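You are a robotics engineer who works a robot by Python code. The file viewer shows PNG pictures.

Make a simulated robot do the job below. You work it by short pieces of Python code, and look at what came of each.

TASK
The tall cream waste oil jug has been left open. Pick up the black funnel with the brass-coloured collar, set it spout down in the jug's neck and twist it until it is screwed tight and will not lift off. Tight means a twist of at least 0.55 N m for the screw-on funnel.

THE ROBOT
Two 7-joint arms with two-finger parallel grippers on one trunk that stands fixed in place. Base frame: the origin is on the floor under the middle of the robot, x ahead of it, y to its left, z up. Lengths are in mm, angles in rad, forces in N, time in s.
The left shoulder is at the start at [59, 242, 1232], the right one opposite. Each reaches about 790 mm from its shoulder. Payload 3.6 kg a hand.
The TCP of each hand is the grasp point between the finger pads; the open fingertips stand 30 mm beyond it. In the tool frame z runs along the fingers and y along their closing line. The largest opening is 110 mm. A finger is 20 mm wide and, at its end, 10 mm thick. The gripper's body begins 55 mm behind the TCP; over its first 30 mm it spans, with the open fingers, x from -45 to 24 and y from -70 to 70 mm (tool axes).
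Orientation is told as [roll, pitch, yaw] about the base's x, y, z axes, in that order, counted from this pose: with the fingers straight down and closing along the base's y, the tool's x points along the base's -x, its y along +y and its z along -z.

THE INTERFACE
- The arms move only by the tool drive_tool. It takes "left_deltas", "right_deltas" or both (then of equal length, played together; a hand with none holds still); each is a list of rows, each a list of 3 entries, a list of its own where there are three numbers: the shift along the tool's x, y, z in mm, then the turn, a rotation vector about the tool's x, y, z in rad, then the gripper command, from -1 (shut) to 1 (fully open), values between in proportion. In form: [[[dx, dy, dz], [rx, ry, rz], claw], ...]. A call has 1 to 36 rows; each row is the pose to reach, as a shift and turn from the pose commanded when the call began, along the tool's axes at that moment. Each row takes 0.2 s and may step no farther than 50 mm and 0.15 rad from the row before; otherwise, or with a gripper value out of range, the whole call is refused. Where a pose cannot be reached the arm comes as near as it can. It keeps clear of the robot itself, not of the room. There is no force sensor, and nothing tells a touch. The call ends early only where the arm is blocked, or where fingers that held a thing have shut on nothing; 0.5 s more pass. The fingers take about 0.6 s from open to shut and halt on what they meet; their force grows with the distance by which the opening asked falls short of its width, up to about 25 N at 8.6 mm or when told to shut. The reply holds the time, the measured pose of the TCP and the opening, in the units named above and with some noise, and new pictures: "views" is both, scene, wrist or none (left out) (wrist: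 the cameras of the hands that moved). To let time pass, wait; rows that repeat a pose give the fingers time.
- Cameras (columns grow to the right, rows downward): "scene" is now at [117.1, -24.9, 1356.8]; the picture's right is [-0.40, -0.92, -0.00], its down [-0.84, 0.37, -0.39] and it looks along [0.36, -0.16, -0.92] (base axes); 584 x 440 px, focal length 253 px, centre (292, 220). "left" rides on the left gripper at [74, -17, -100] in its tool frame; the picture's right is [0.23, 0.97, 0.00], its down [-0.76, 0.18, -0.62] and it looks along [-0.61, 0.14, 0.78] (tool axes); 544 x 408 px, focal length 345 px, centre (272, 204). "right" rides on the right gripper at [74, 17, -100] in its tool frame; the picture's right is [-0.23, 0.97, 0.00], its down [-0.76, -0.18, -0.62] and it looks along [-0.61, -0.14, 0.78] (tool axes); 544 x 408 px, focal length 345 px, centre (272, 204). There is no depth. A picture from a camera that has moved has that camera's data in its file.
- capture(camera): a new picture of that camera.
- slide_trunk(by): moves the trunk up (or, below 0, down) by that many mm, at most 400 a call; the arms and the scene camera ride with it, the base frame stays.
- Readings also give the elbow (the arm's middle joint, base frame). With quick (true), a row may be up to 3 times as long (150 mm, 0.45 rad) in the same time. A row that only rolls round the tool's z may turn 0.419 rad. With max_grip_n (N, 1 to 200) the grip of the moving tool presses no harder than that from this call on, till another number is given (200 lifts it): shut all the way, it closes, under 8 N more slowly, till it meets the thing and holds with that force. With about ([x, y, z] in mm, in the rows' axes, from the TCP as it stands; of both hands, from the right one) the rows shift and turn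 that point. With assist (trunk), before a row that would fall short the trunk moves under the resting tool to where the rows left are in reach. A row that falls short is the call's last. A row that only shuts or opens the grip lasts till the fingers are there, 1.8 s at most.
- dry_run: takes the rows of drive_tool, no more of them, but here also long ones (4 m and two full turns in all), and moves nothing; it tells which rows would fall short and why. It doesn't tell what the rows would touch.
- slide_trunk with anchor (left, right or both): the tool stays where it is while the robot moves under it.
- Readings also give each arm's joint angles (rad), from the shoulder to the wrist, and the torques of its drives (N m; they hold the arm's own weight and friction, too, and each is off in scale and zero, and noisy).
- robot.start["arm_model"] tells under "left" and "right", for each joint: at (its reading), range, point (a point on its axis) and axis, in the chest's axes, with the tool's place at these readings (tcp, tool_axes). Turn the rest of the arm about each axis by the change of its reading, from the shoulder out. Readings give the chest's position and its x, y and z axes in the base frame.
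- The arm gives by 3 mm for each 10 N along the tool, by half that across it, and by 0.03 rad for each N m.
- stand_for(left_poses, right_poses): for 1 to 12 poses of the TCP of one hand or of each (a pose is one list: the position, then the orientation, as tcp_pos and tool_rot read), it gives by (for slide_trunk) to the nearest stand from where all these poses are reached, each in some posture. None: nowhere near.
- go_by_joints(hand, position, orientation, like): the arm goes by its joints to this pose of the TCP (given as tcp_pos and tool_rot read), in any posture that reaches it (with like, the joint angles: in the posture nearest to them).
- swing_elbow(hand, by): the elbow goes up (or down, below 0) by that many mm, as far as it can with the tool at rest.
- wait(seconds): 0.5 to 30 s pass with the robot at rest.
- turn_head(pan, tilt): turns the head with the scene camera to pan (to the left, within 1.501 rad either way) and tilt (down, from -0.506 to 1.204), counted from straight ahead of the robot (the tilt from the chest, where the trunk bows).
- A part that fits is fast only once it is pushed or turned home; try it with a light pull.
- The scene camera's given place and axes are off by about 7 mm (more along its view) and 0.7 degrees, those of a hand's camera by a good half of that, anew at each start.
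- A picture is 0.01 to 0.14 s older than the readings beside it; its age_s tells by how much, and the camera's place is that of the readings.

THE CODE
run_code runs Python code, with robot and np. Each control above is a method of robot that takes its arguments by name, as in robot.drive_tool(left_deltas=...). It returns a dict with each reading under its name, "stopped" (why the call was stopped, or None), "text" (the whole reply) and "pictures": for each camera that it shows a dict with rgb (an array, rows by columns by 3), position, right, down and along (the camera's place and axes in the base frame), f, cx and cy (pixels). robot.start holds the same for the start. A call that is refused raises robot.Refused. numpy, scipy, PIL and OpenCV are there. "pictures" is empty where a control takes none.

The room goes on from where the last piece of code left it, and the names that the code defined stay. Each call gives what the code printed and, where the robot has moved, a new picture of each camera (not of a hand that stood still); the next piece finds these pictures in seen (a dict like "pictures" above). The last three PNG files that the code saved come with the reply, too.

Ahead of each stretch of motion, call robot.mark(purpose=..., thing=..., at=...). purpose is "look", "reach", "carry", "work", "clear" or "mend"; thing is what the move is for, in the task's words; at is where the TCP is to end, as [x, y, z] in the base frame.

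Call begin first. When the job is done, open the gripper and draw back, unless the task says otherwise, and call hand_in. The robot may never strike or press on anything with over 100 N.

Request:
begin()

```text
The code runs in /workdir/runs/start0.
clock: 0.0
left_tcp_pos: [347.7, -18.4, 783.0]
left_tool_rot: [0.0, 0.001, -0.001]
left_width: 110.2
left_joint angles: [0.33, -0.11, -0.782, 1.566, 0.894, -2.258, 1.616]
left_joint torques: [7.27, -6.26, 0.31, 3.58, 0.04, 0.02, -0.05]
left_elbow: [147.0, 187.6, 935.7]
right_tcp_pos: [296.1, -413.0, 738.9]
right_tool_rot: [0.0, 0.002, -0.001]
right_width: 109.9
right_joint angles: [0.286, 1.218, -0.967, 1.791, 1.262, -1.131, 0.934]
right_joint torques: [5.58, 9.36, 5.31, 2.43, -0.01, 0.05, -0.06]
right_elbow: [97.4, -526.4, 1106.7]
trunk travel left (down, up): [-347.0, 416.0]
chest position: [39.8, 0.1, 1234.0]
chest axes: [[0.9941, -0.0002, -0.1086], [0.0002, 1.0, 0.0002], [0.1086, -0.0002, 0.9941]]
head pan, tilt: [-0.412, 1.168]
at 0 s; pictures: scene, right, left
```

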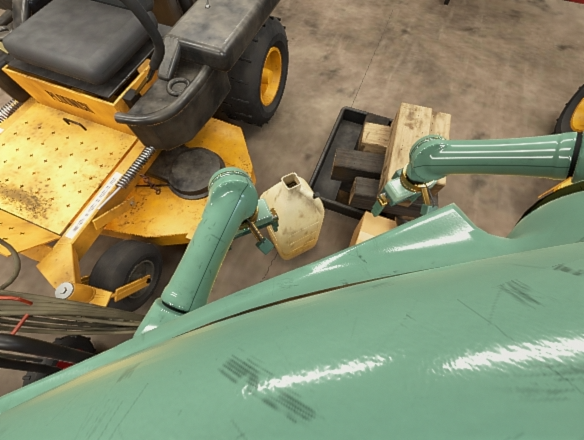

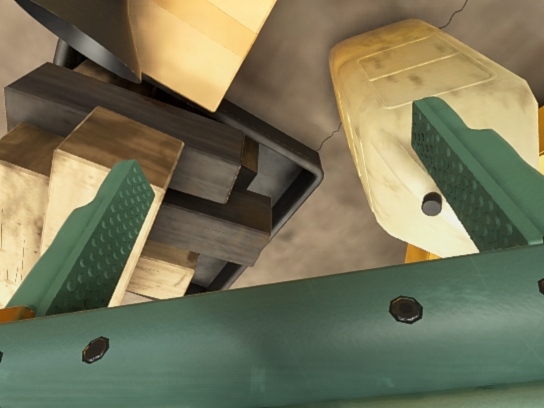

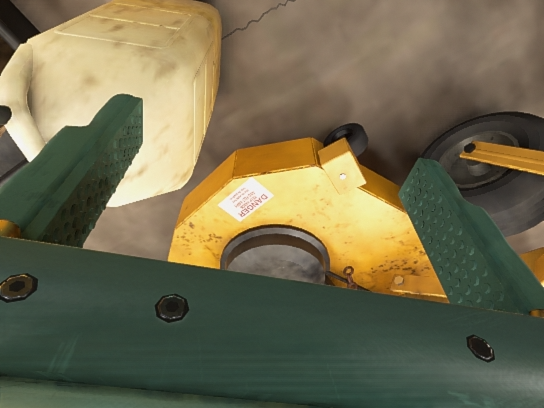

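```python
from PIL import Image
import json
S=robot.start
print(S.keys())
for k,p in S['pictures'].items():
    print(k,{a:(np.round(b,3).tolist() if a!='rgb' else b.shape) for a,b in p.items()})
def save(p,name,s=2,crop=None):
    im=Image.fromarray(p['rgb'] if isinstance(p,dict) else p)
    if crop: im=im.crop(crop)
    im=im.resize((int(im.width*s),int(im.height*s)),Image.LANCZOS); im.save(name)
save(S['pictures']['scene'],'a.png',4,(220,70,520,300))
save(S['pictures']['right'],'b.png',2)
save(S['pictures']['left'],'c.png',2)
print(S['arm_model'])
```

```text
dict_keys(['stopped', 'text', 'clock', 'left_tcp_pos', 'left_tool_rot', 'left_width', 'left_joint angles', 'left_joint torques', 'left_elbow', 'right_tcp_pos', 'right_tool_rot', 'right_width', 'right_joint angles', 'right_joint torques', 'right_elbow', 'trunk travel left (down, up)', 'chest position', 'chest axes', 'head pan, tilt', 'pictures', 'arm_model'])
scene {'position': [117.1, -24.9, 1356.8], 'right': [-0.401, -0.916, -0.0], 'down': [-0.843, 0.369, -0.392], 'along': [0.359, -0.157, -0.92], 'f': 253.4, 'cx': 292.0, 'cy': 220.0, 'age_s': 0.021, 'rgb': (440, 584, 3)}
right {'position': [223.3, -394.7, 838.2], 'right': [0.227, 0.974, -0.0], 'down': [0.762, -0.177, 0.623], 'along': [0.607, -0.142, -0.782], 'f': 345.4, 'cx': 272.0, 'cy': 204.0, 'age_s': 0.043, 'rgb': (408, 544, 3)}
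left {'position': [273.9, -35.8, 882.6], 'right': [-0.228, 0.974, 0.001], 'down': [0.76, 0.178, 0.625], 'along': [0.608, 0.143, -0.781], 'f': 345.4, 'cx': 272.0, 'cy': 204.0, 'age_s': 0.026, 'rgb': (408, 544, 3)}
{'left': {'at': [0.32952, -0.1103, -0.78226, 1.56486, 0.89361, -2.25776, 1.61635], 'range': [[-1.15192, 2.96706], [-0.40143, 2.56563], [-2.56563, 2.56563], [0.03491, 2.51327], [-2.86234, 2.86234], [-2.86234, 2.86234], [-3.00197, 3.00197]], 'point': [[19.6, 174.0, 0.2], [19.6, 242.0, 0.2], [49.7, 231.7, -87.8], [138.8, 187.1, -284.4], [207.8, 119.4, -284.4], [334.7, -17.9, -226.1], [340.7, -17.9, -280.7]], 'axis': [[0.0, -1.0, 0.0002], [0.9461, 0.0, 0.3239], [-0.3219, 0.1104, 0.9403], [-0.6922, -0.7051, -0.1542], [-0.6479, 0.7011, -0.2978], [-0.9143, 0.0398, 0.4032], [-0.1087, 0.0004, 0.9941]], 'slides': [False, False, False, False, False, False, False], 'tcp': [355.4, -18.0, -414.9], 'tool_axes': [[-0.9941, 0.0002, -0.1087], [0.0002, 1.0, -0.0003], [0.1087, -0.0004, -0.9941]]}, 'right': {'at': [0.28676, 1.21841, -0.96674, 1.79088, 1.26205, -1.13185, 0.93393], 'range': [[-1.15192, 2.96706], [-0.40143, 2.56563], [-2.56563, 2.56563], [0.03491, 2.51327], [-2.86234, 2.86234], [-2.86234, 2.86234], [-3.00197, 3.00197]], 'point': [[19.6, -173.4, 0.3], [19.6, -241.4, 0.3], [28.7, -329.3, -30.7], [72.3, -526.0, -119.8], [146.6, -506.5, -178.5], [288.4, -412.1, -275.2], [294.3, -412.1, -329.9]], 'axis': [[0.0, -1.0, 0.0002], [-0.959, 0.0, -0.2832], [0.0977, -0.9386, -0.3308], [0.6384, -0.1958, 0.7444], [0.7237, 0.4819, -0.4939], [0.7461, -0.515, -0.4219], [0.1079, -0.0004, -0.9942]], 'slides': [False, False, False, False, False, False, False], 'tcp': [308.9, -412.2, -464.1], 'tool_axes': [[-0.9942, -0.0002, -0.1079], [-0.0001, 1.0, -0.0005], [0.1079, -0.0004, -0.9942]]}}
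at 0 s; pictures: a.png, b.png, c.png
```

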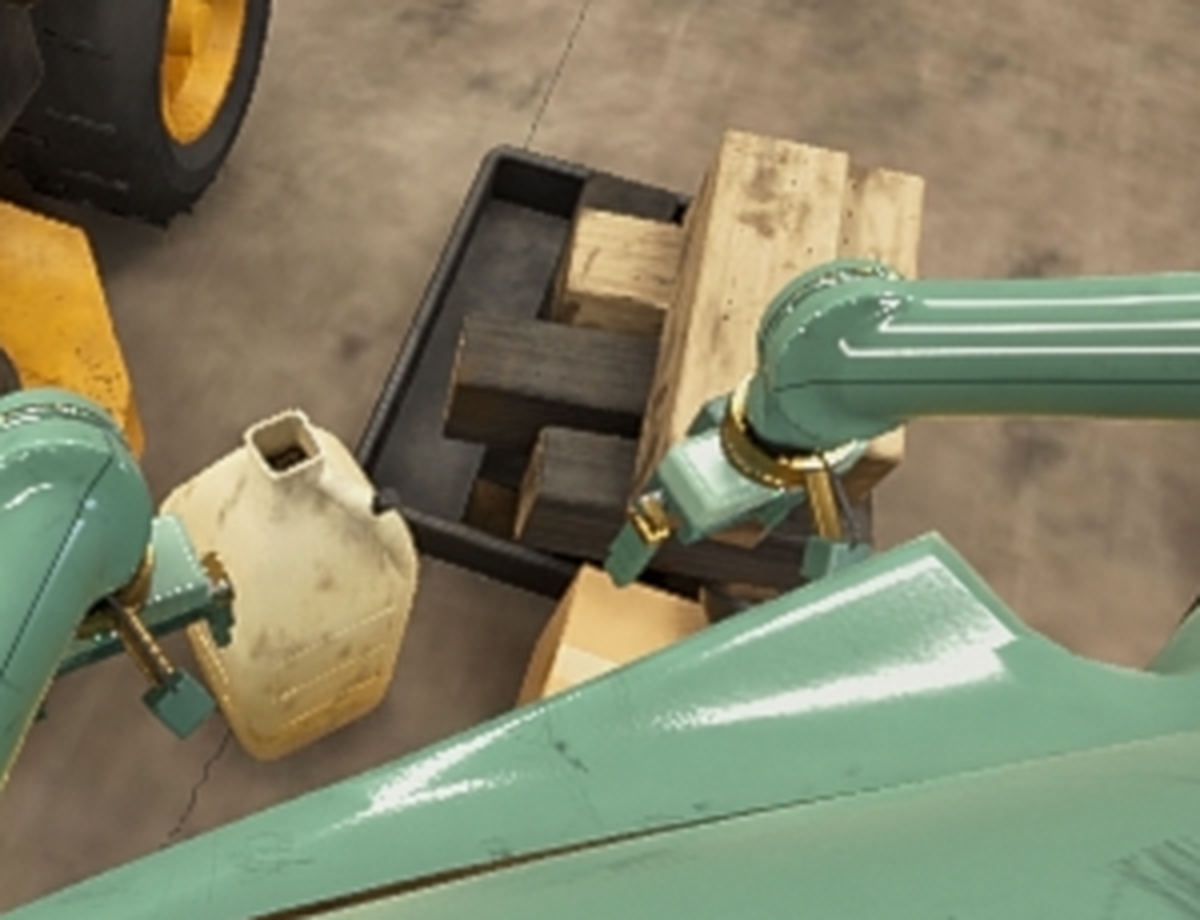

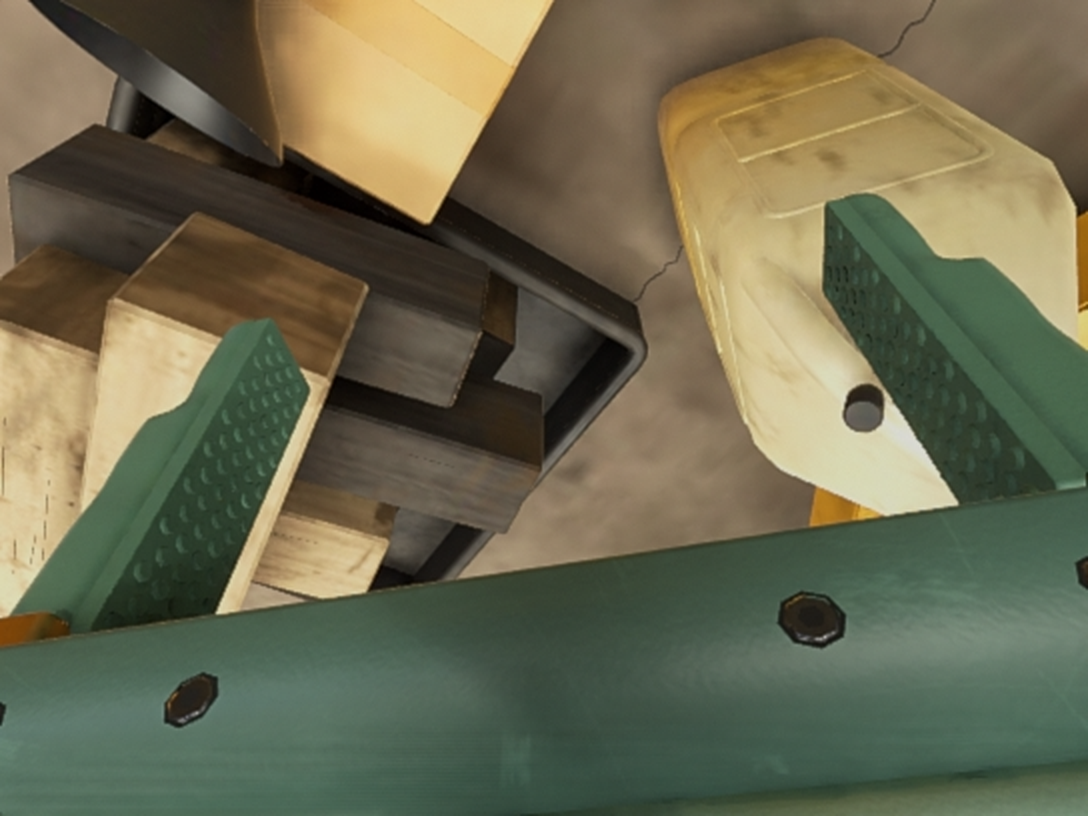

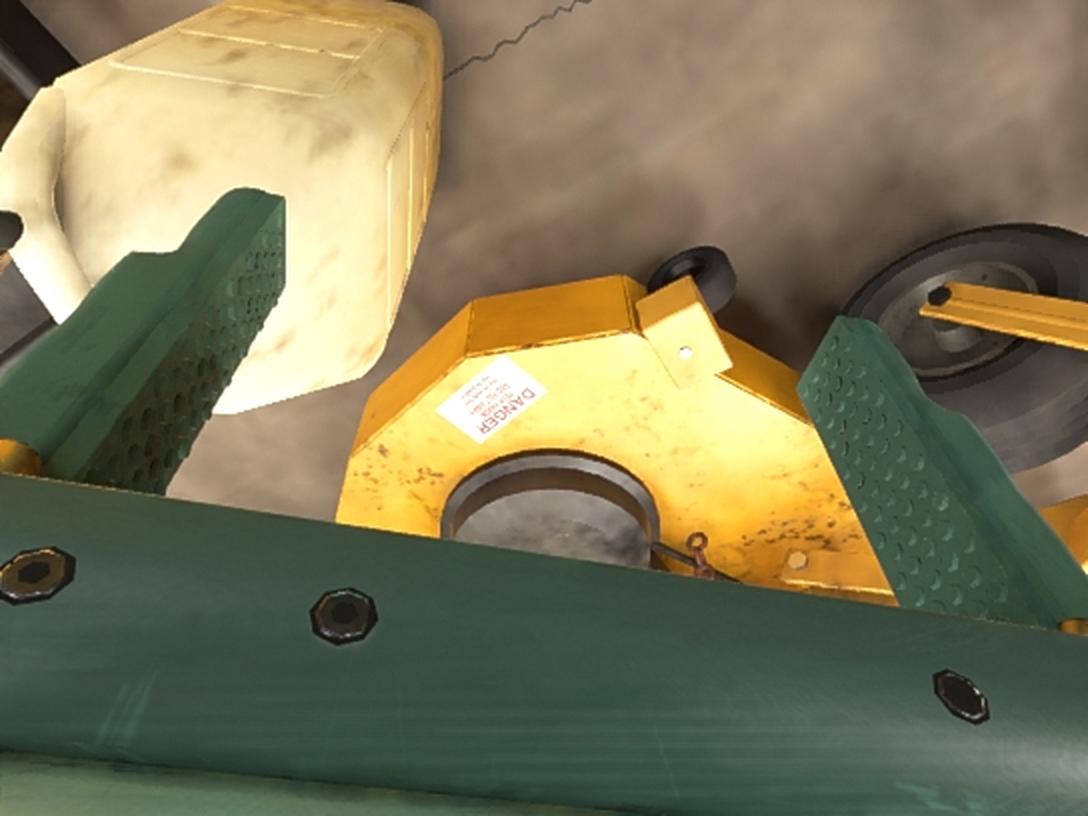

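```python
robot.mark(purpose="look",thing="black funnel with the brass-coloured collar",at=[296,-413,739])
r=robot.turn_head(pan=-1.15,tilt=0.95)
print(r['text'])
p=r['pictures']['scene']; P1=p
print({a:(np.round(b,3).tolist() if a!='rgb' else b.shape) for a,b in p.items()})
save(p,'a.png',2)
```

```text
clock: 1.5
left_tcp_pos: [347.7, -18.3, 783.0]
left_tool_rot: [0.0, 0.001, -0.001]
left_width: 110.2
left_joint angles: [0.33, -0.11, -0.782, 1.566, 0.894, -2.258, 1.616]
left_joint torques: [6.82, -6.35, 0.16, 3.75, -0.01, -0.01, -0.11]
left_elbow: [147.0, 187.6, 935.7]
right_tcp_pos: [296.2, -412.9, 738.9]
right_tool_rot: [0.0, 0.002, -0.001]
right_width: 109.9
right_joint angles: [0.286, 1.218, -0.967, 1.791, 1.262, -1.133, 0.934]
right_joint torques: [5.68, 9.36, 5.23, 2.45, -0.01, 0.06, -0.07]
right_elbow: [97.4, -526.4, 1106.7]
trunk travel left (down, up): [-347.0, 416.0]
chest position: [39.8, 0.1, 1234.0]
chest axes: [[0.9941, 0.0, -0.1086], [0.0, 1.0, 0.0002], [0.1086, -0.0002, 0.9941]]
head pan, tilt: [-1.15, 0.949]
{'position': [92.4, -71.0, 1372.1], 'right': [-0.913, -0.408, 0.0], 'down': [-0.332, 0.742, -0.582], 'along': [0.238, -0.532, -0.813], 'f': 253.4, 'cx': 292.0, 'cy': 220.0, 'age_s': 0.04, 'rgb': (440, 584, 3)}
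at 1 s; pictures: scene, a.png
```

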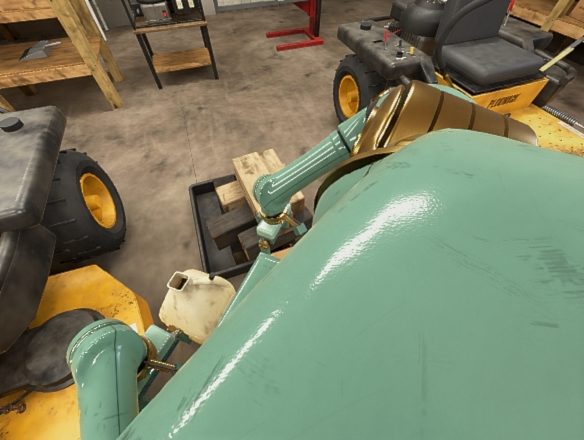

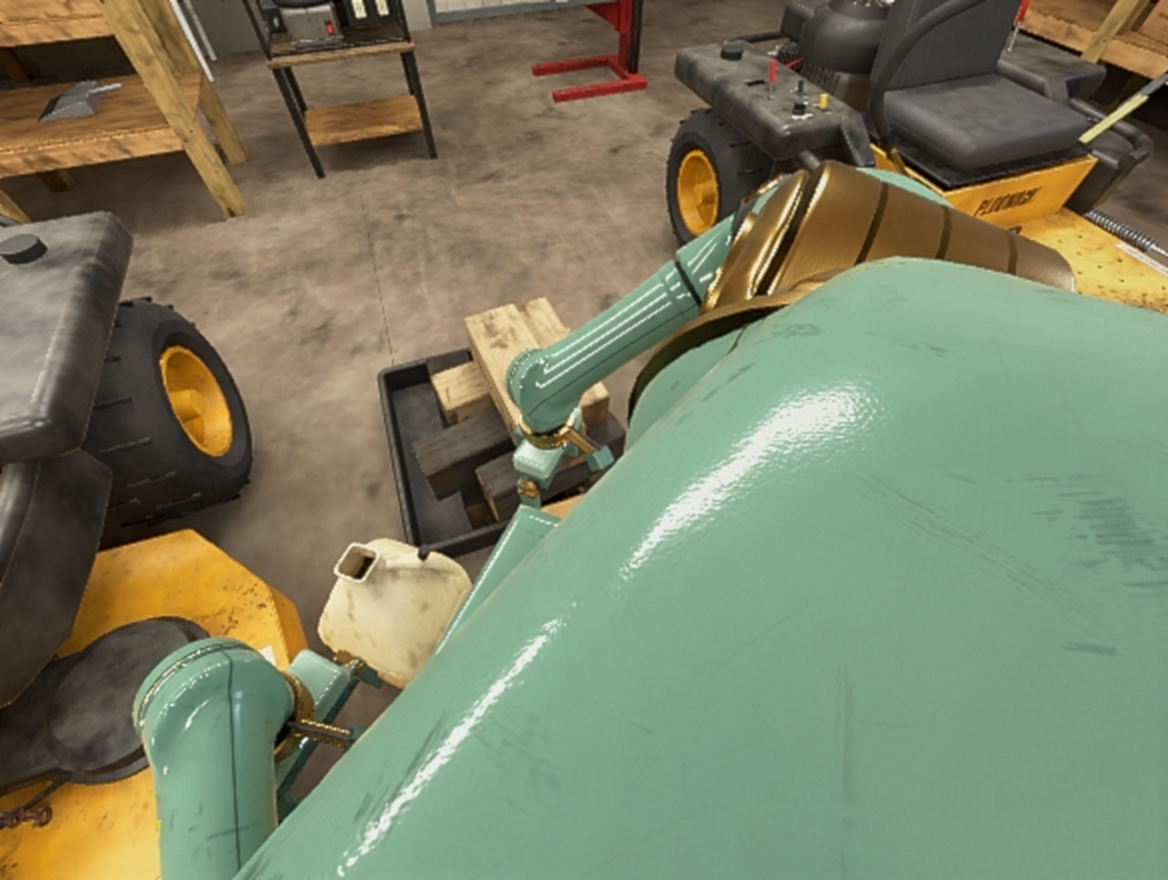

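```python
from scipy.spatial.transform import Rotation as Rot
def ray(p,u,v):
    d=np.array(p['along'])+np.array(p['right'])*(u-p['cx'])/p['f']+np.array(p['down'])*(v-p['cy'])/p['f']
    return np.array(p['position'],float),d/np.linalg.norm(d)
def atz(p,u,v,z):
    o,d=ray(p,u,v); return o+d*(z-o[2])/d[2]
def proj(p,X):
    X=np.asarray(X,float)-np.array(p['position'])
    z=X@np.array(p['along'])
    return np.stack([p['cx']+p['f']*(X@np.array(p['right']))/z,p['cy']+p['f']*(X@np.array(p['down']))/z],-1)
def tri(obs):
    A=np.zeros((3,3));b=np.zeros(3)
    for p,u,v in obs:
        o,d=ray(p,u,v);M=np.eye(3)-np.outer(d,d);A+=M;b+=M@o
    X=np.linalg.solve(A,b)
    return X,[np.round(proj(p,X)-[u,v],1).tolist() for p,u,v in obs]
P0=S['pictures']['scene'];R0=S['pictures']['right'];L0=S['pictures']['left']
def gam(p,g=0.55):
    return (255*(p['rgb']/255.)**g).astype(np.uint8)
save(gam(R0),'a.png',4,(0,0,300,150))
save(P0,'b.png',10,(255,160,335,270))
save(P1,'c.png',10,(150,255,250,355))
print('vent',tri([(P0,316.5,195),(P1,212,276),(R0,432,205),(L0,2,115)]))
print('neck',tri([(P0,290.8,180.7),(P1,178.5,280.5)]))
print('box corner',tri([(P0,365.7,211.2),(R0,214,111)]))
```

```text
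vent (array([ 489.49689853, -280.40758693,  543.82695804]), [[-1.2, 0.4], [0.1, 0.2], [-1.8, -1.8], [-5.4, 1.8]])
neck (array([ 546.62716261, -208.38364166,  607.91263425]), [[-0.0, -0.2], [0.2, 0.2]])
box corner (array([ 444.34044571, -551.36805108,  262.47409197]), [[0.0, 0.2], [-0.1, 0.4]])
at 1 s; pictures: a.png, b.png, c.png
```

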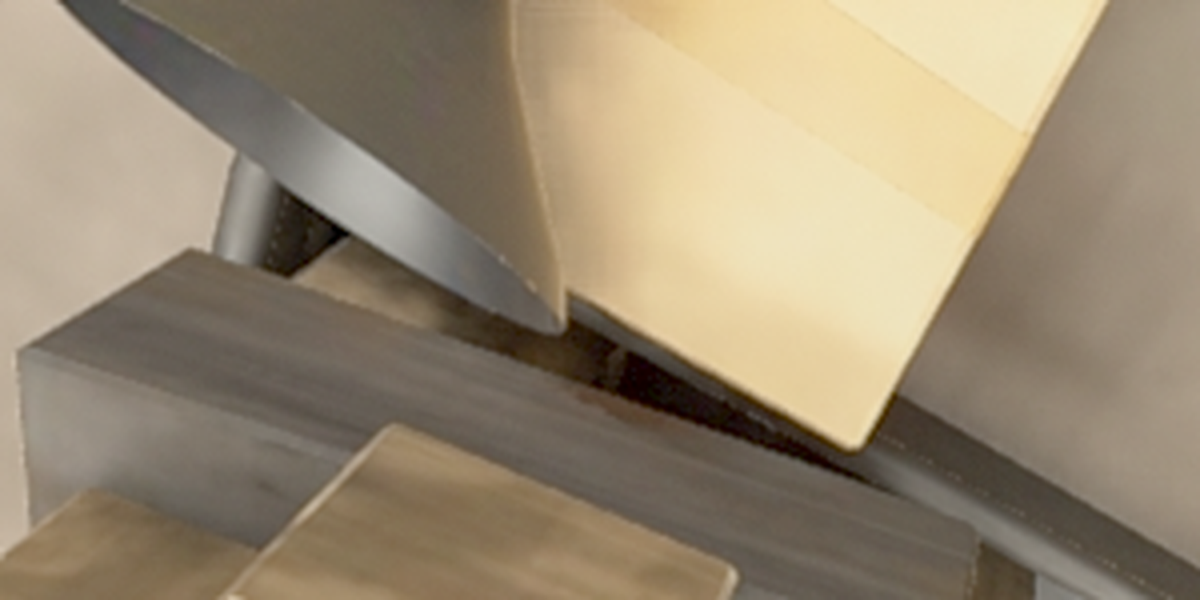

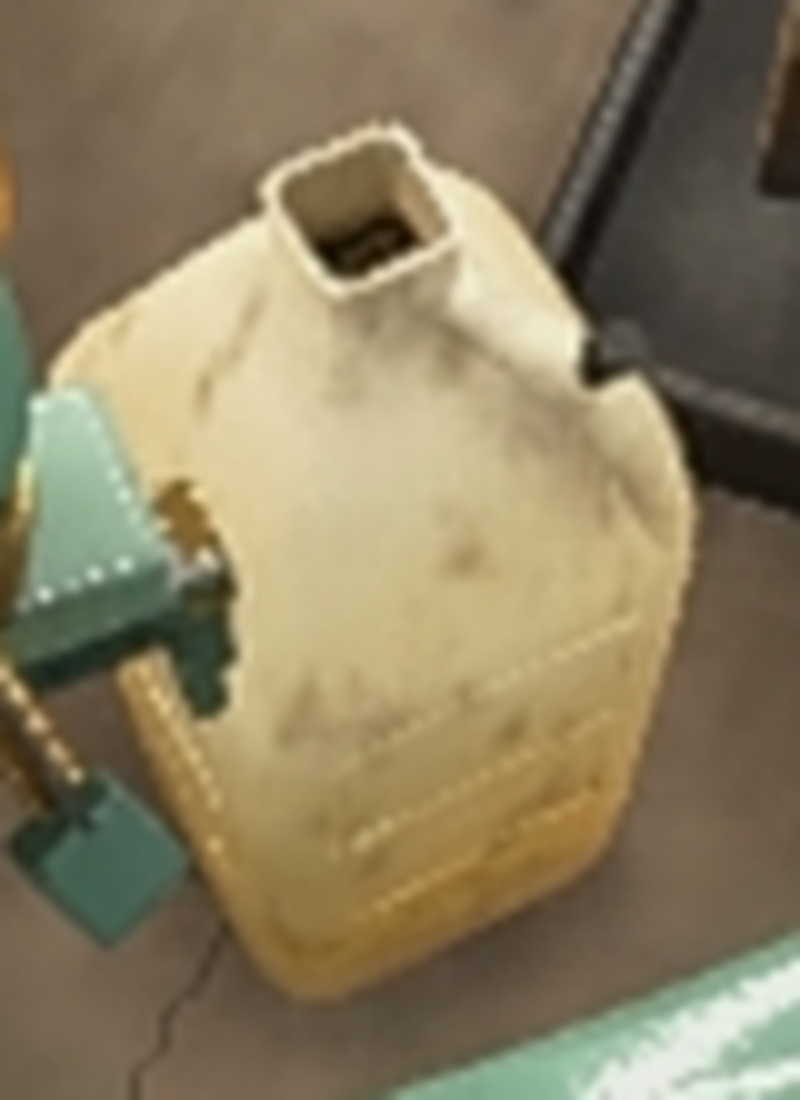

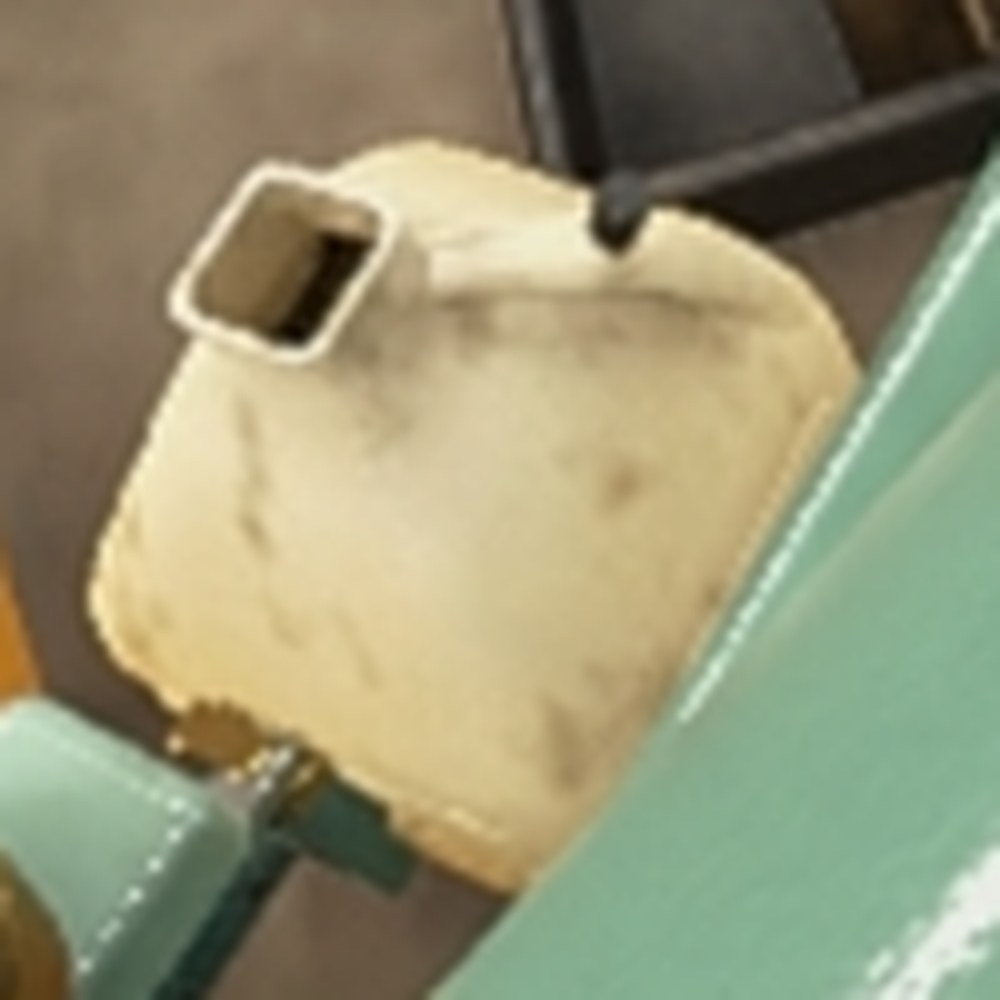

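```python
from scipy.spatial.transform import Slerp
RT0=np.diag([-1.,1,-1])
def R_of(rpy): return Rot.from_euler('xyz',rpy).as_matrix()@RT0
def rpy_of(R): return Rot.from_matrix(R@RT0.T).as_euler('xyz')
last={'r':r}
cmd={h:(np.array(r[h+'_tcp_pos'],float),R_of(r[h+'_tool_rot'])) for h in('left','right')}
def meas(h,rr=None):
    rr=rr or last['r']; return np.array(rr[h+'_tcp_pos'],float),R_of(rr[h+'_tool_rot'])
# hand camera mounts from start data
mount={}
for h,p in(('left',L0),('right',R0)):
    t,R=meas(h,S)
    mount[h]=(R.T@(np.array(p['position'])-t),R.T@np.array([p['right'],p['down'],p['along']]).T)
def cam_at(h,t,R):
    o,A=mount[h];B=R@A
    return dict(position=t+R@o,right=B[:,0],down=B[:,1],along=B[:,2],f=345.4,cx=272.,cy=204.)
def rows_of(h,poses,base=None):
    t0,Rb=base or cmd[h]
    return [[(Rb.T@(t-t0)).tolist(),Rot.from_matrix(Rb.T@R).as_rotvec().tolist(),float(g)] for t,R,g in poses]
def ease(n):
    s=np.arange(1,n+1)/n
    return 0.5*s+0.5*(0.5-0.5*np.cos(np.pi*s))
def line(a,b,g,step=32,rstep=0.1,n=None,g0=None):
    (t0,Ra),(t1,Rb)=a[:2],b[:2]
    rv=Rot.from_matrix(Ra.T@Rb).as_rotvec()
    n=n or max(2,int(np.ceil(max(np.linalg.norm(t1-t0)/step,np.linalg.norm(rv)/rstep))))
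    return [(t0+(t1-t0)*s,Ra@Rot.from_rotvec(rv*s).as_matrix(),g if g0 is None else g0+(g-g0)*s) for s in ease(n)]
def brief(rr,hs=('right',)):
    print('clock',rr['clock'],'stopped',rr['stopped'])
    for h in hs:
        print(h,rr[h+'_tcp_pos'],rr[h+'_tool_rot'],'w',rr[h+'_width'],'\n q',rr[h+'_joint angles'],'\n tau',rr[h+'_joint torques'],'elbow',rr[h+'_elbow'])
    print('chest',rr['chest position'],rr['chest axes'][0],rr['trunk travel left (down, up)'])
def drive(h,poses,**kw):
    rr=robot.drive_tool(**{h+'_deltas':rows_of(h,poses)},**kw)
    last['r']=rr
    if rr['stopped'] is None: cmd[h]=(poses[-1][0].copy(),poses[-1][1].copy())
    else:
        print(rr['text']); cmd[h]=meas(h,rr)
    brief(rr,(h,))
    return rr
def dry(h,poses):
    rr=robot.dry_run(**{h+'_deltas':rows_of(h,poses)}); print(rr['text']); return rr
for z in(250,330,400,470):
    print(z,[np.round(atz(R0,*uv,z)).tolist() for uv in[(141,81),(15,0),(128,8),(214,111),(277,0),(142,72)]])
tL=np.array([225.,-520,720]);RL=R_of([0,0.42,-0.55])
c=cam_at('right',tL,RL);print(np.round(c['position']),np.round(c['along'],2))
for X in([330,-570,400],[200,-680,400],[230,-570,400],[150,-480,350],[444,-551,262],[410,-527,350]): print(X,proj(c,X).round())
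dry('right',line(cmd['right'],(tL,RL),1))
```

```text
250 [[369.0, -657.0, 250.0], [217.0, -784.0, 250.0], [264.0, -626.0, 250.0], [448.0, -554.0, 250.0], [305.0, -407.0, 250.0], [356.0, -649.0, 250.0]]
330 [[349.0, -622.0, 330.0], [218.0, -731.0, 330.0], [259.0, -595.0, 330.0], [418.0, -533.0, 330.0], [294.0, -405.0, 330.0], [338.0, -614.0, 330.0]]
400 [[332.0, -590.0, 400.0], [219.0, -685.0, 400.0], [254.0, -567.0, 400.0], [391.0, -514.0, 400.0], [284.0, -404.0, 400.0], [322.0, -584.0, 400.0]]
470 [[315.0, -559.0, 470.0], [219.0, -639.0, 470.0], [249.0, -540.0, 470.0], [364.0, -495.0, 470.0], [275.0, -402.0, 470.0], [306.0, -554.0, 470.0]]
[ 212. -491.  840.] [ 0.13 -0.24 -0.96]
[330, -570, 400] [320. 220.]
[200, -680, 400] [195. 203.]
[230, -570, 400] [269. 165.]
[150, -480, 350] [280.  70.]
[444, -551, 262] [369. 236.]
[410, -527, 350] [378. 230.]
every row is in reach
at 1 s; pictures: scene
```

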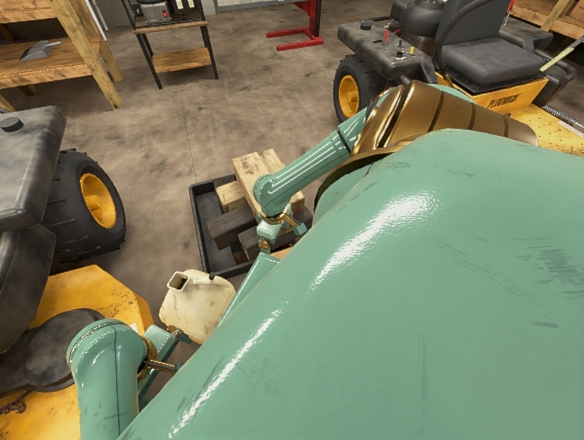

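```python
print('wood',tri([(P0,402,103),(P1,233,158.5)]))
tL=np.array([225.,-520,710]);RL=R_of([0,0.35,-0.55])
robot.mark(purpose="reach",thing="black funnel with the brass-coloured collar",at=tL.tolist())
r=drive('right',line(cmd['right'],(tL,RL),1),views='wrist')
R1=r['pictures']['right'];save(gam(R1,0.7),'a.png',2.5)
```

```text
wood (array([ 856.27093021, -958.69525607,  405.14746455]), [[-0.0, 0.0], [-0.0, -0.0]])
clock 3.2 stopped None
right [224.8, -519.4, 711.7] [0.009, 0.35, -0.549] w 109.9 
 q [0.241, 1.23, -0.949, 1.297, 1.923, -1.215, 0.75] 
 tau [5.23, 11.75, 4.62, 0.42, 0.06, -0.23, -0.05] elbow [90.5, -528.3, 1109.8]
chest [39.7, -0.0, 1234.0] [0.9941, 0.0001, -0.1086] [-347.0, 416.0]
at 3 s; pictures: scene, right, a.png
```

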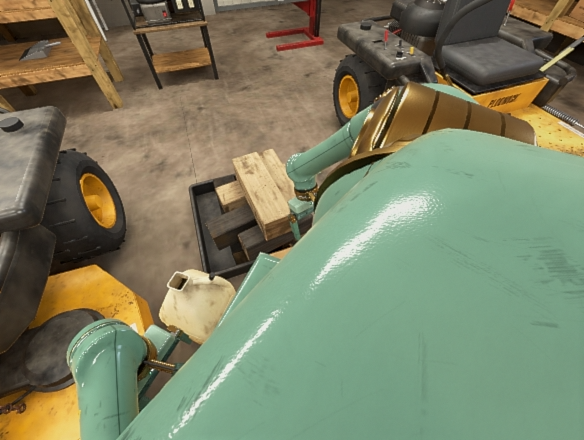

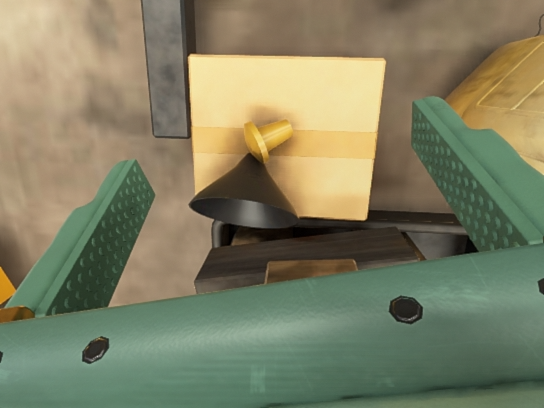

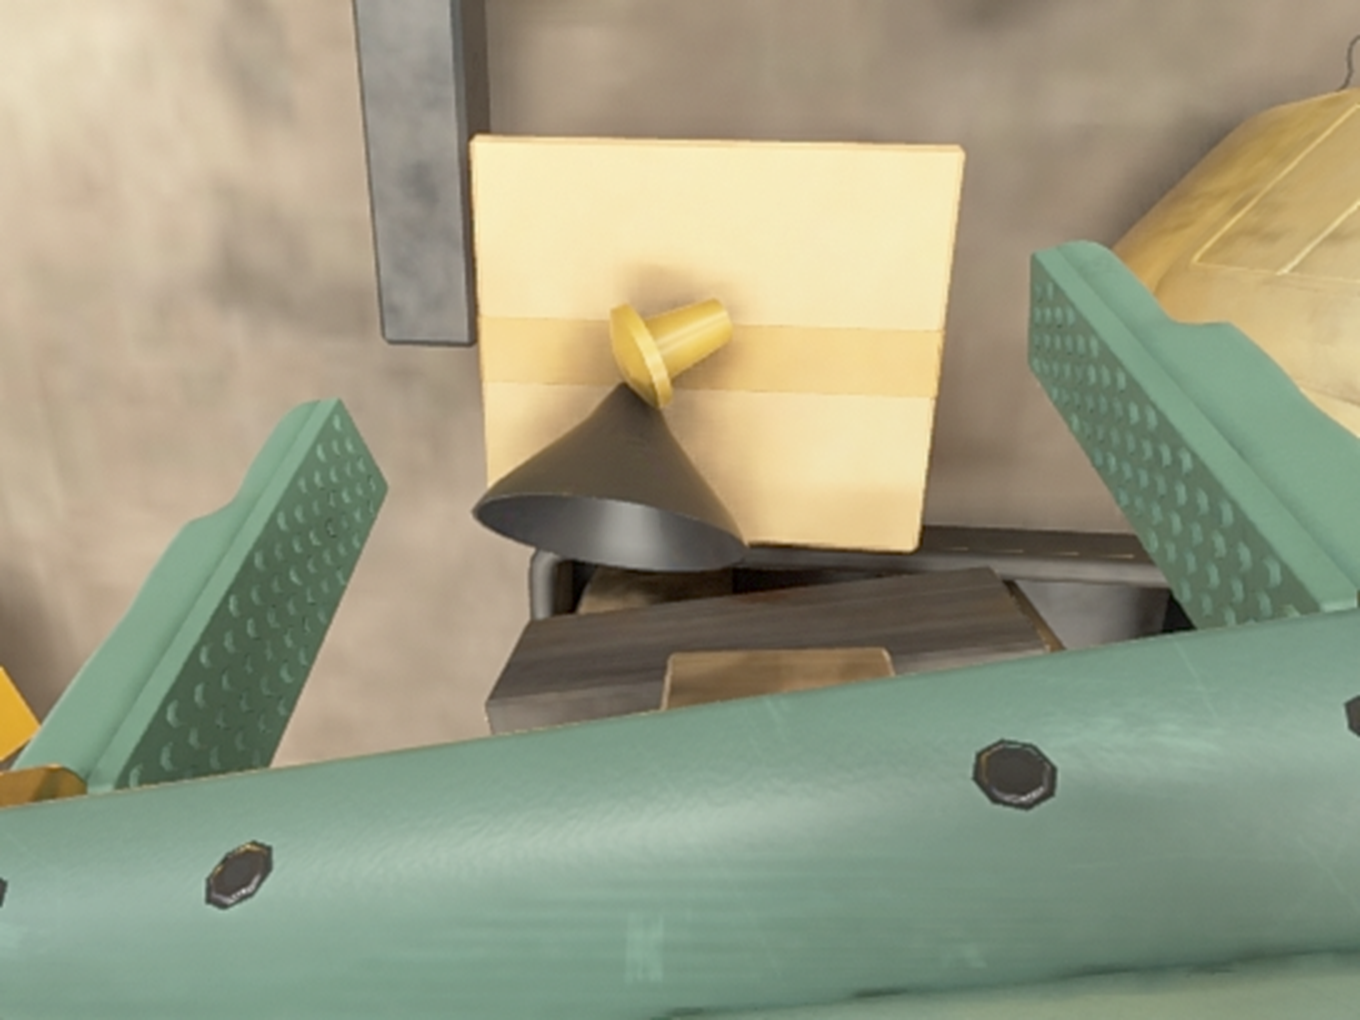

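```python
def avg(cam,n=6):
    ps=[robot.capture(camera=cam)['pictures'][cam] for i in range(n)]
    p=dict(ps[-1]);p['rgb']=np.mean([q['rgb'].astype(float) for q in ps],0).round().astype(np.uint8)
    for k in('position','right','down','along'): p[k]=np.mean([q[k] for q in ps],0)
    return p
R1=avg('right')
print({a:(np.round(b,3).tolist() if a!='rgb' else b.shape) for a,b in R1.items()})
save(gam(R1,0.8),'a.png',9,(180,105,310,235))
save(R1,'b.png',16,(230,110,305,175))
print('box corner',tri([(P0,365.7,211.2),(R0,214,111.5),(R1,367,220)]))
print('rim right',tri([(R0,141,82),(R1,299,219.5)]))
```

```text
{'position': [204.1, -488.5, 829.5], 'right': [0.691, 0.719, -0.07], 'down': [0.698, -0.639, 0.322], 'along': [0.187, -0.272, -0.944], 'f': 345.4, 'cx': 272.0, 'cy': 204.0, 'age_s': 0.045, 'rgb': (408, 544, 3)}
box corner (array([ 443.84957524, -549.52327612,  268.55755781]), [[0.1, -0.1], [0.4, 0.9], [-0.8, -1.1]])
rim right (array([ 346.20944643, -615.46413805,  344.62568699]), [[-0.1, -0.7], [0.2, 0.5]])
at 3 s; pictures: a.png, b.png
```

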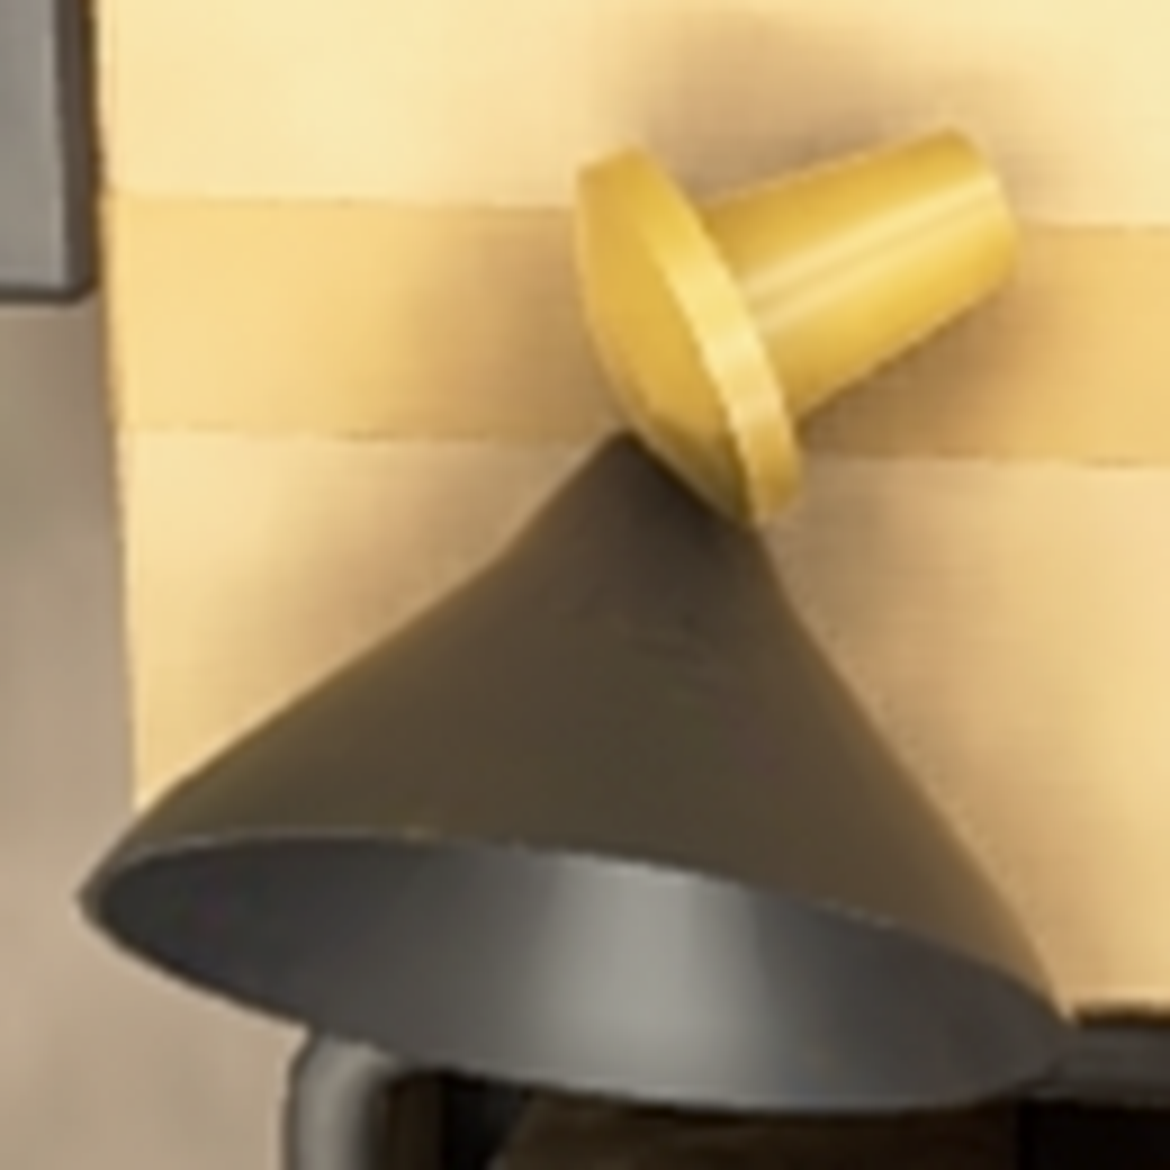

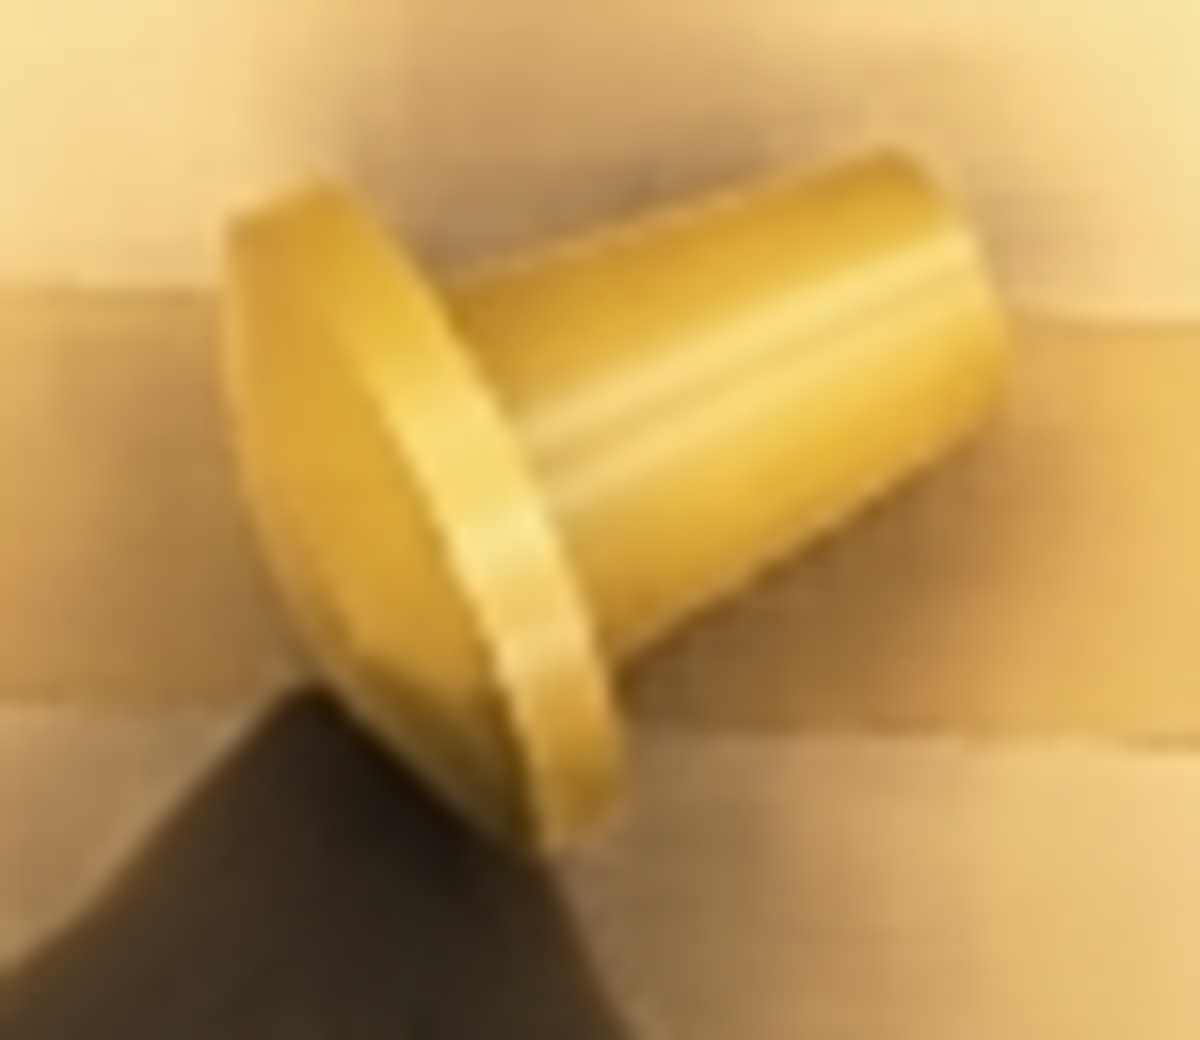

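```python
from scipy.optimize import least_squares
print(tri([(R0,257,33),(R1,377.3,132.3)]),tri([(R0,242,58.5),(R1,374.5,159.3)]),tri([(R0,214,112.5),(R1,367,220.5)]))
for uv in[(189,55),(385.5,58.5),(367,220.5)]: print(atz(R1,*uv,275).round())
def basis(n):
    n=n/np.linalg.norm(n);a=np.cross(n,[0,0,1.]) if abs(n[2])<0.95 else np.cross(n,[1.,0,0]);a/=np.linalg.norm(a);return a,np.cross(a,n),n
def sph(az,el): return np.array([np.cos(az)*np.cos(el),np.sin(az)*np.cos(el),np.sin(el)])
def circ(c,n,r_,N=240):
    a,b,_=basis(n);th=np.linspace(0,2*np.pi,N);return c+r_*(np.outer(np.cos(th),a)+np.outer(np.sin(th),b))
def dpoly(pts,poly):
    a=poly[:-1];d=poly[1:]-a
    t=np.clip(((pts[:,None]-a)*d).sum(-1)/((d*d).sum(-1)+1e-12),0,1)
    return np.linalg.norm(pts[:,None]-a-t[...,None]*d,axis=-1).min(1)
e1=np.array([(78,897),(120,858),(200,838),(300,830),(420,833),(560,850),(700,876),(850,912),(960,955),(1040,1000),(1072,1040),(1030,1085),(950,1105),(850,1112),(700,1105),(560,1090),(420,1062),(300,1025),(200,985),(120,940)])/9+[180,105]
e0=np.array([(60,0),(130,70),(240,150),(340,225),(440,290),(520,328),(560,330),(545,285),(480,230),(400,170),(300,100),(220,50),(130,0)])/4
def f(x):
    C=circ(x[:3],sph(x[3],x[4]),x[5]);return np.r_[dpoly(e1,proj(R1,C)),dpoly(e0,proj(R0,C))]
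for el in(0.2,0.6,0.9):
    s=least_squares(f,[280,-670,340,-0.7,el,80],x_scale=[10,10,10,.1,.1,10]);x=s.x
    print(x.round(2),np.sqrt(np.mean(s.fun**2)).round(2),'lowest',circ(x[:3],sph(x[3],x[4]),x[5])[:,2].min().round(1))
    n=sph(x[3],x[4])
    print([ (d,(x[:3]-n*d).round().tolist(),proj(R1,x[:3]-n*d).round().tolist()) for d in(60,80,100,120)])
```

```text
(array([ 338.41370362, -445.0543161 ,  274.32816086]), [[-0.1, 1.1], [-0.5, -0.9]]) (array([ 364.72985559, -475.08526426,  288.56045417]), [[-0.0, 1.0], [-0.5, -0.9]]) (array([ 443.42012595, -549.4622229 ,  273.31791466]), [[-0.0, 0.8], [-0.4, -0.7]])
[  58. -576.  275.]
[ 264. -371.  275.]
[ 444. -550.  275.]
[ 2.8610e+02 -6.7821e+02  3.1463e+02 -9.3000e-01  2.1000e-01  8.5840e+01] 3.55 lowest 230.6
[(60, [251.0, -631.0, 302.0], [251.0, 175.0]), (80, [239.0, -615.0, 298.0], [253.0, 162.0]), (100, [228.0, -600.0, 294.0], [255.0, 150.0]), (120, [216.0, -584.0, 290.0], [257.0, 137.0])]
[ 2.8859e+02 -6.8153e+02  3.1761e+02 -8.7000e-01  6.2000e-01  8.7120e+01] 0.7 lowest 246.8
[(60, [257.0, -644.0, 283.0], [250.0, 180.0]), (80, [247.0, -632.0, 271.0], [251.0, 169.0]), (100, [236.0, -619.0, 259.0], [253.0, 158.0]), (120, [226.0, -607.0, 248.0], [255.0, 147.0])]
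[ 2.8859e+02 -6.8153e+02  3.1761e+02 -8.7000e-01  6.2000e-01  8.7120e+01] 0.7 lowest 246.8
[(60, [257.0, -644.0, 283.0], [250.0, 180.0]), (80, [247.0, -632.0, 271.0], [251.0, 169.0]), (100, [236.0, -619.0, 259.0], [253.0, 158.0]), (120, [226.0, -607.0, 248.0], [255.0, 147.0])]
at 3 s; pictures: none, as the robot has not moved
```

```python
def frame(z,y):
    z=np.array(z,float);z/=np.linalg.norm(z);y=np.array(y,float);y=y-z*(y@z);y/=np.linalg.norm(y);return np.array([np.cross(y,z),y,z]).T
for t,z,y in[([250,-633,372],[-.27,.45,-.85],[-.45,.72,.52]),([250,-633,372],[-.27,.45,-.85],[.45,-.72,-.52]),
             ([215,-675,360],[.2,.75,-.6],[-.85,.45,.3]),([215,-675,360],[.2,.75,-.6],[.85,-.45,-.3]),
             ([250,-633,372],[-.1,.15,-.95],[-.6,.75,.2]),([250,-633,372],[-.1,.15,-.95],[.6,-.75,-.2]),
             ([240,-615,320],[0,0,-1],[.8,.6,0])]:
    R=frame(z,y);rr=robot.stand_for(right_poses=[list(t)+rpy_of(R).tolist()]);print(t,rpy_of(R).round(2),rr['text'])
```

```text
[250, -633, 372] [ 0.55 -0.01  0.55] by: None
[250, -633, 372] [-0.55  0.01 -2.59] by: None
[215, -675, 360] [ 0.44 -0.83  0.74] by: None
[215, -675, 360] [-0.44  0.83 -2.4 ] by: None
[250, -633, 372] [ 0.19 -0.02  0.67] by: -300.0
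[250, -633, 372] [-0.19  0.02 -2.47] by: -300.0
[240, -615, 320] [ 0.    0.   -0.93] by: -300.0
at 3 s; pictures: scene
```

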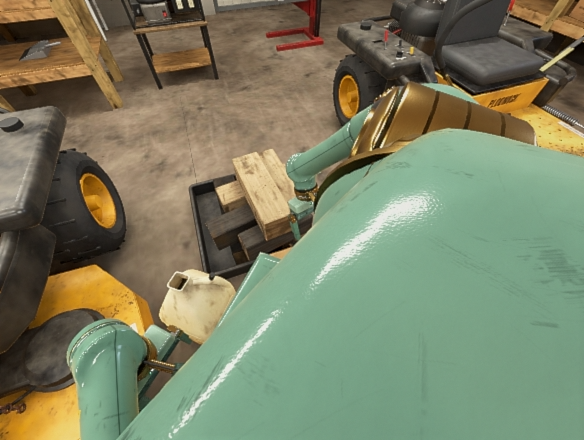

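```python
print('jug bottom',[atz(P0,*uv,10).round().tolist() for uv in[(283,258),(288,259.7),(313,247.5)]])
print('jug bottom R0',[atz(R0,*uv,10).round().tolist() for uv in[(333,45),(410,19)]])
print('jug bottom L0',[atz(L0,*uv,10).round().tolist() for uv in[(218,10),(221,50)]])
print('far-left shoulder corner',tri([(P0,260.5,197),(P1,159,314.5),(L0,187,184)]))
for z in(400,430,460): print(z,atz(L0,187,184,z).round(),atz(L0,188,80,z).round(),atz(L0,25,45,z).round())
print('deck corner',tri([(P0,242,128),(P1,96,265)]))
print('deck bolt',tri([(P0,214,118),(P1,50,272)]))
print('fender',tri([(P0,226,71),(P1,39,226)]))
save(P0,'a.png',4,(0,0,300,330))
AM=S['arm_model']
def fk(h,q):
    m=AM[h];R=np.eye(3);t=np.zeros(3);pts=[];axs=[]
    for i in range(7):
        p=np.array(m['point'][i]);a=np.array(m['axis'][i]);a=a/np.linalg.norm(a)
        pts.append(R@p+t);axs.append(R@a)
        th=q[i]-m['at'][i];K=np.array([[0,-a[2],a[1]],[a[2],0,-a[0]],[-a[1],a[0],0]])
        Ri=np.eye(3)+np.sin(th)*K+(1-np.cos(th))*K@K
        t=t+R@(p-Ri@p);R=R@Ri
    return R@np.array(m['tcp'])+t,R@np.array(m['tool_axes']).T,np.array(pts),np.array(axs)
def chest(rr=None):
    rr=rr or last['r'];return np.array(rr['chest position']),np.array(rr['chest axes']).T
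def fkb(h,q,ch=None):
    c,C=ch or chest();t,R,p,a=fk(h,q);return c+C@t,C@R,c+p@C.T,a@C.T
t,R,_,_=fkb('right',r['right_joint angles']);print(t,rpy_of(R))
for q4 in np.arange(0.03,0.8,0.1):
    q=np.array(r['right_joint angles']);q[3]=q4;p=fk('right',q)[2];print(round(q4,2),np.linalg.norm(p[5]-p[1]).round(1))
```

```text
jug bottom [[457.0, -120.0, 10.0], [437.0, -141.0, 10.0], [445.0, -295.0, 10.0]]
jug bottom R0 [[453.0, -308.0, 10.0], [438.0, -141.0, 10.0]]
jug bottom L0 [[441.0, -120.0, 10.0], [523.0, -102.0, 10.0]]
far-left shoulder corner (array([ 671.39940864, -109.11407681,  357.46033746]), [[-1.0, -0.8], [0.7, 1.0], [-2.4, -0.9]])
400 [640. -99. 400.] [ 461. -111.  400.] [ 464. -323.  400.]
430 [617. -95. 430.] [ 450. -107.  430.] [ 452. -305.  430.]
460 [595. -91. 460.] [ 438. -102.  460.] [ 440. -287.  460.]
deck corner (array([1026.17546599, -159.78546039,  405.75178377]), [[0.1, 0.2], [-0.2, -0.1]])
deck bolt (array([1038.58784312,  -56.39063434,  513.42882027]), [[0.3, -2.3], [1.1, 2.5]])
fender (array([1100.50088153, -164.54598546,  645.6761587 ]), [[0.4, 0.9], [-1.1, -0.6]])
[ 225.59771739 -519.01796656  711.30573205] [ 0.00909972  0.34912924 -0.54634374]
0.03 600.9
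0.13 602.6
0.23 602.8
0.33 601.5
0.43 598.7
0.53 594.4
0.63 588.7
0.73 581.4
at 3 s; pictures: a.png
```

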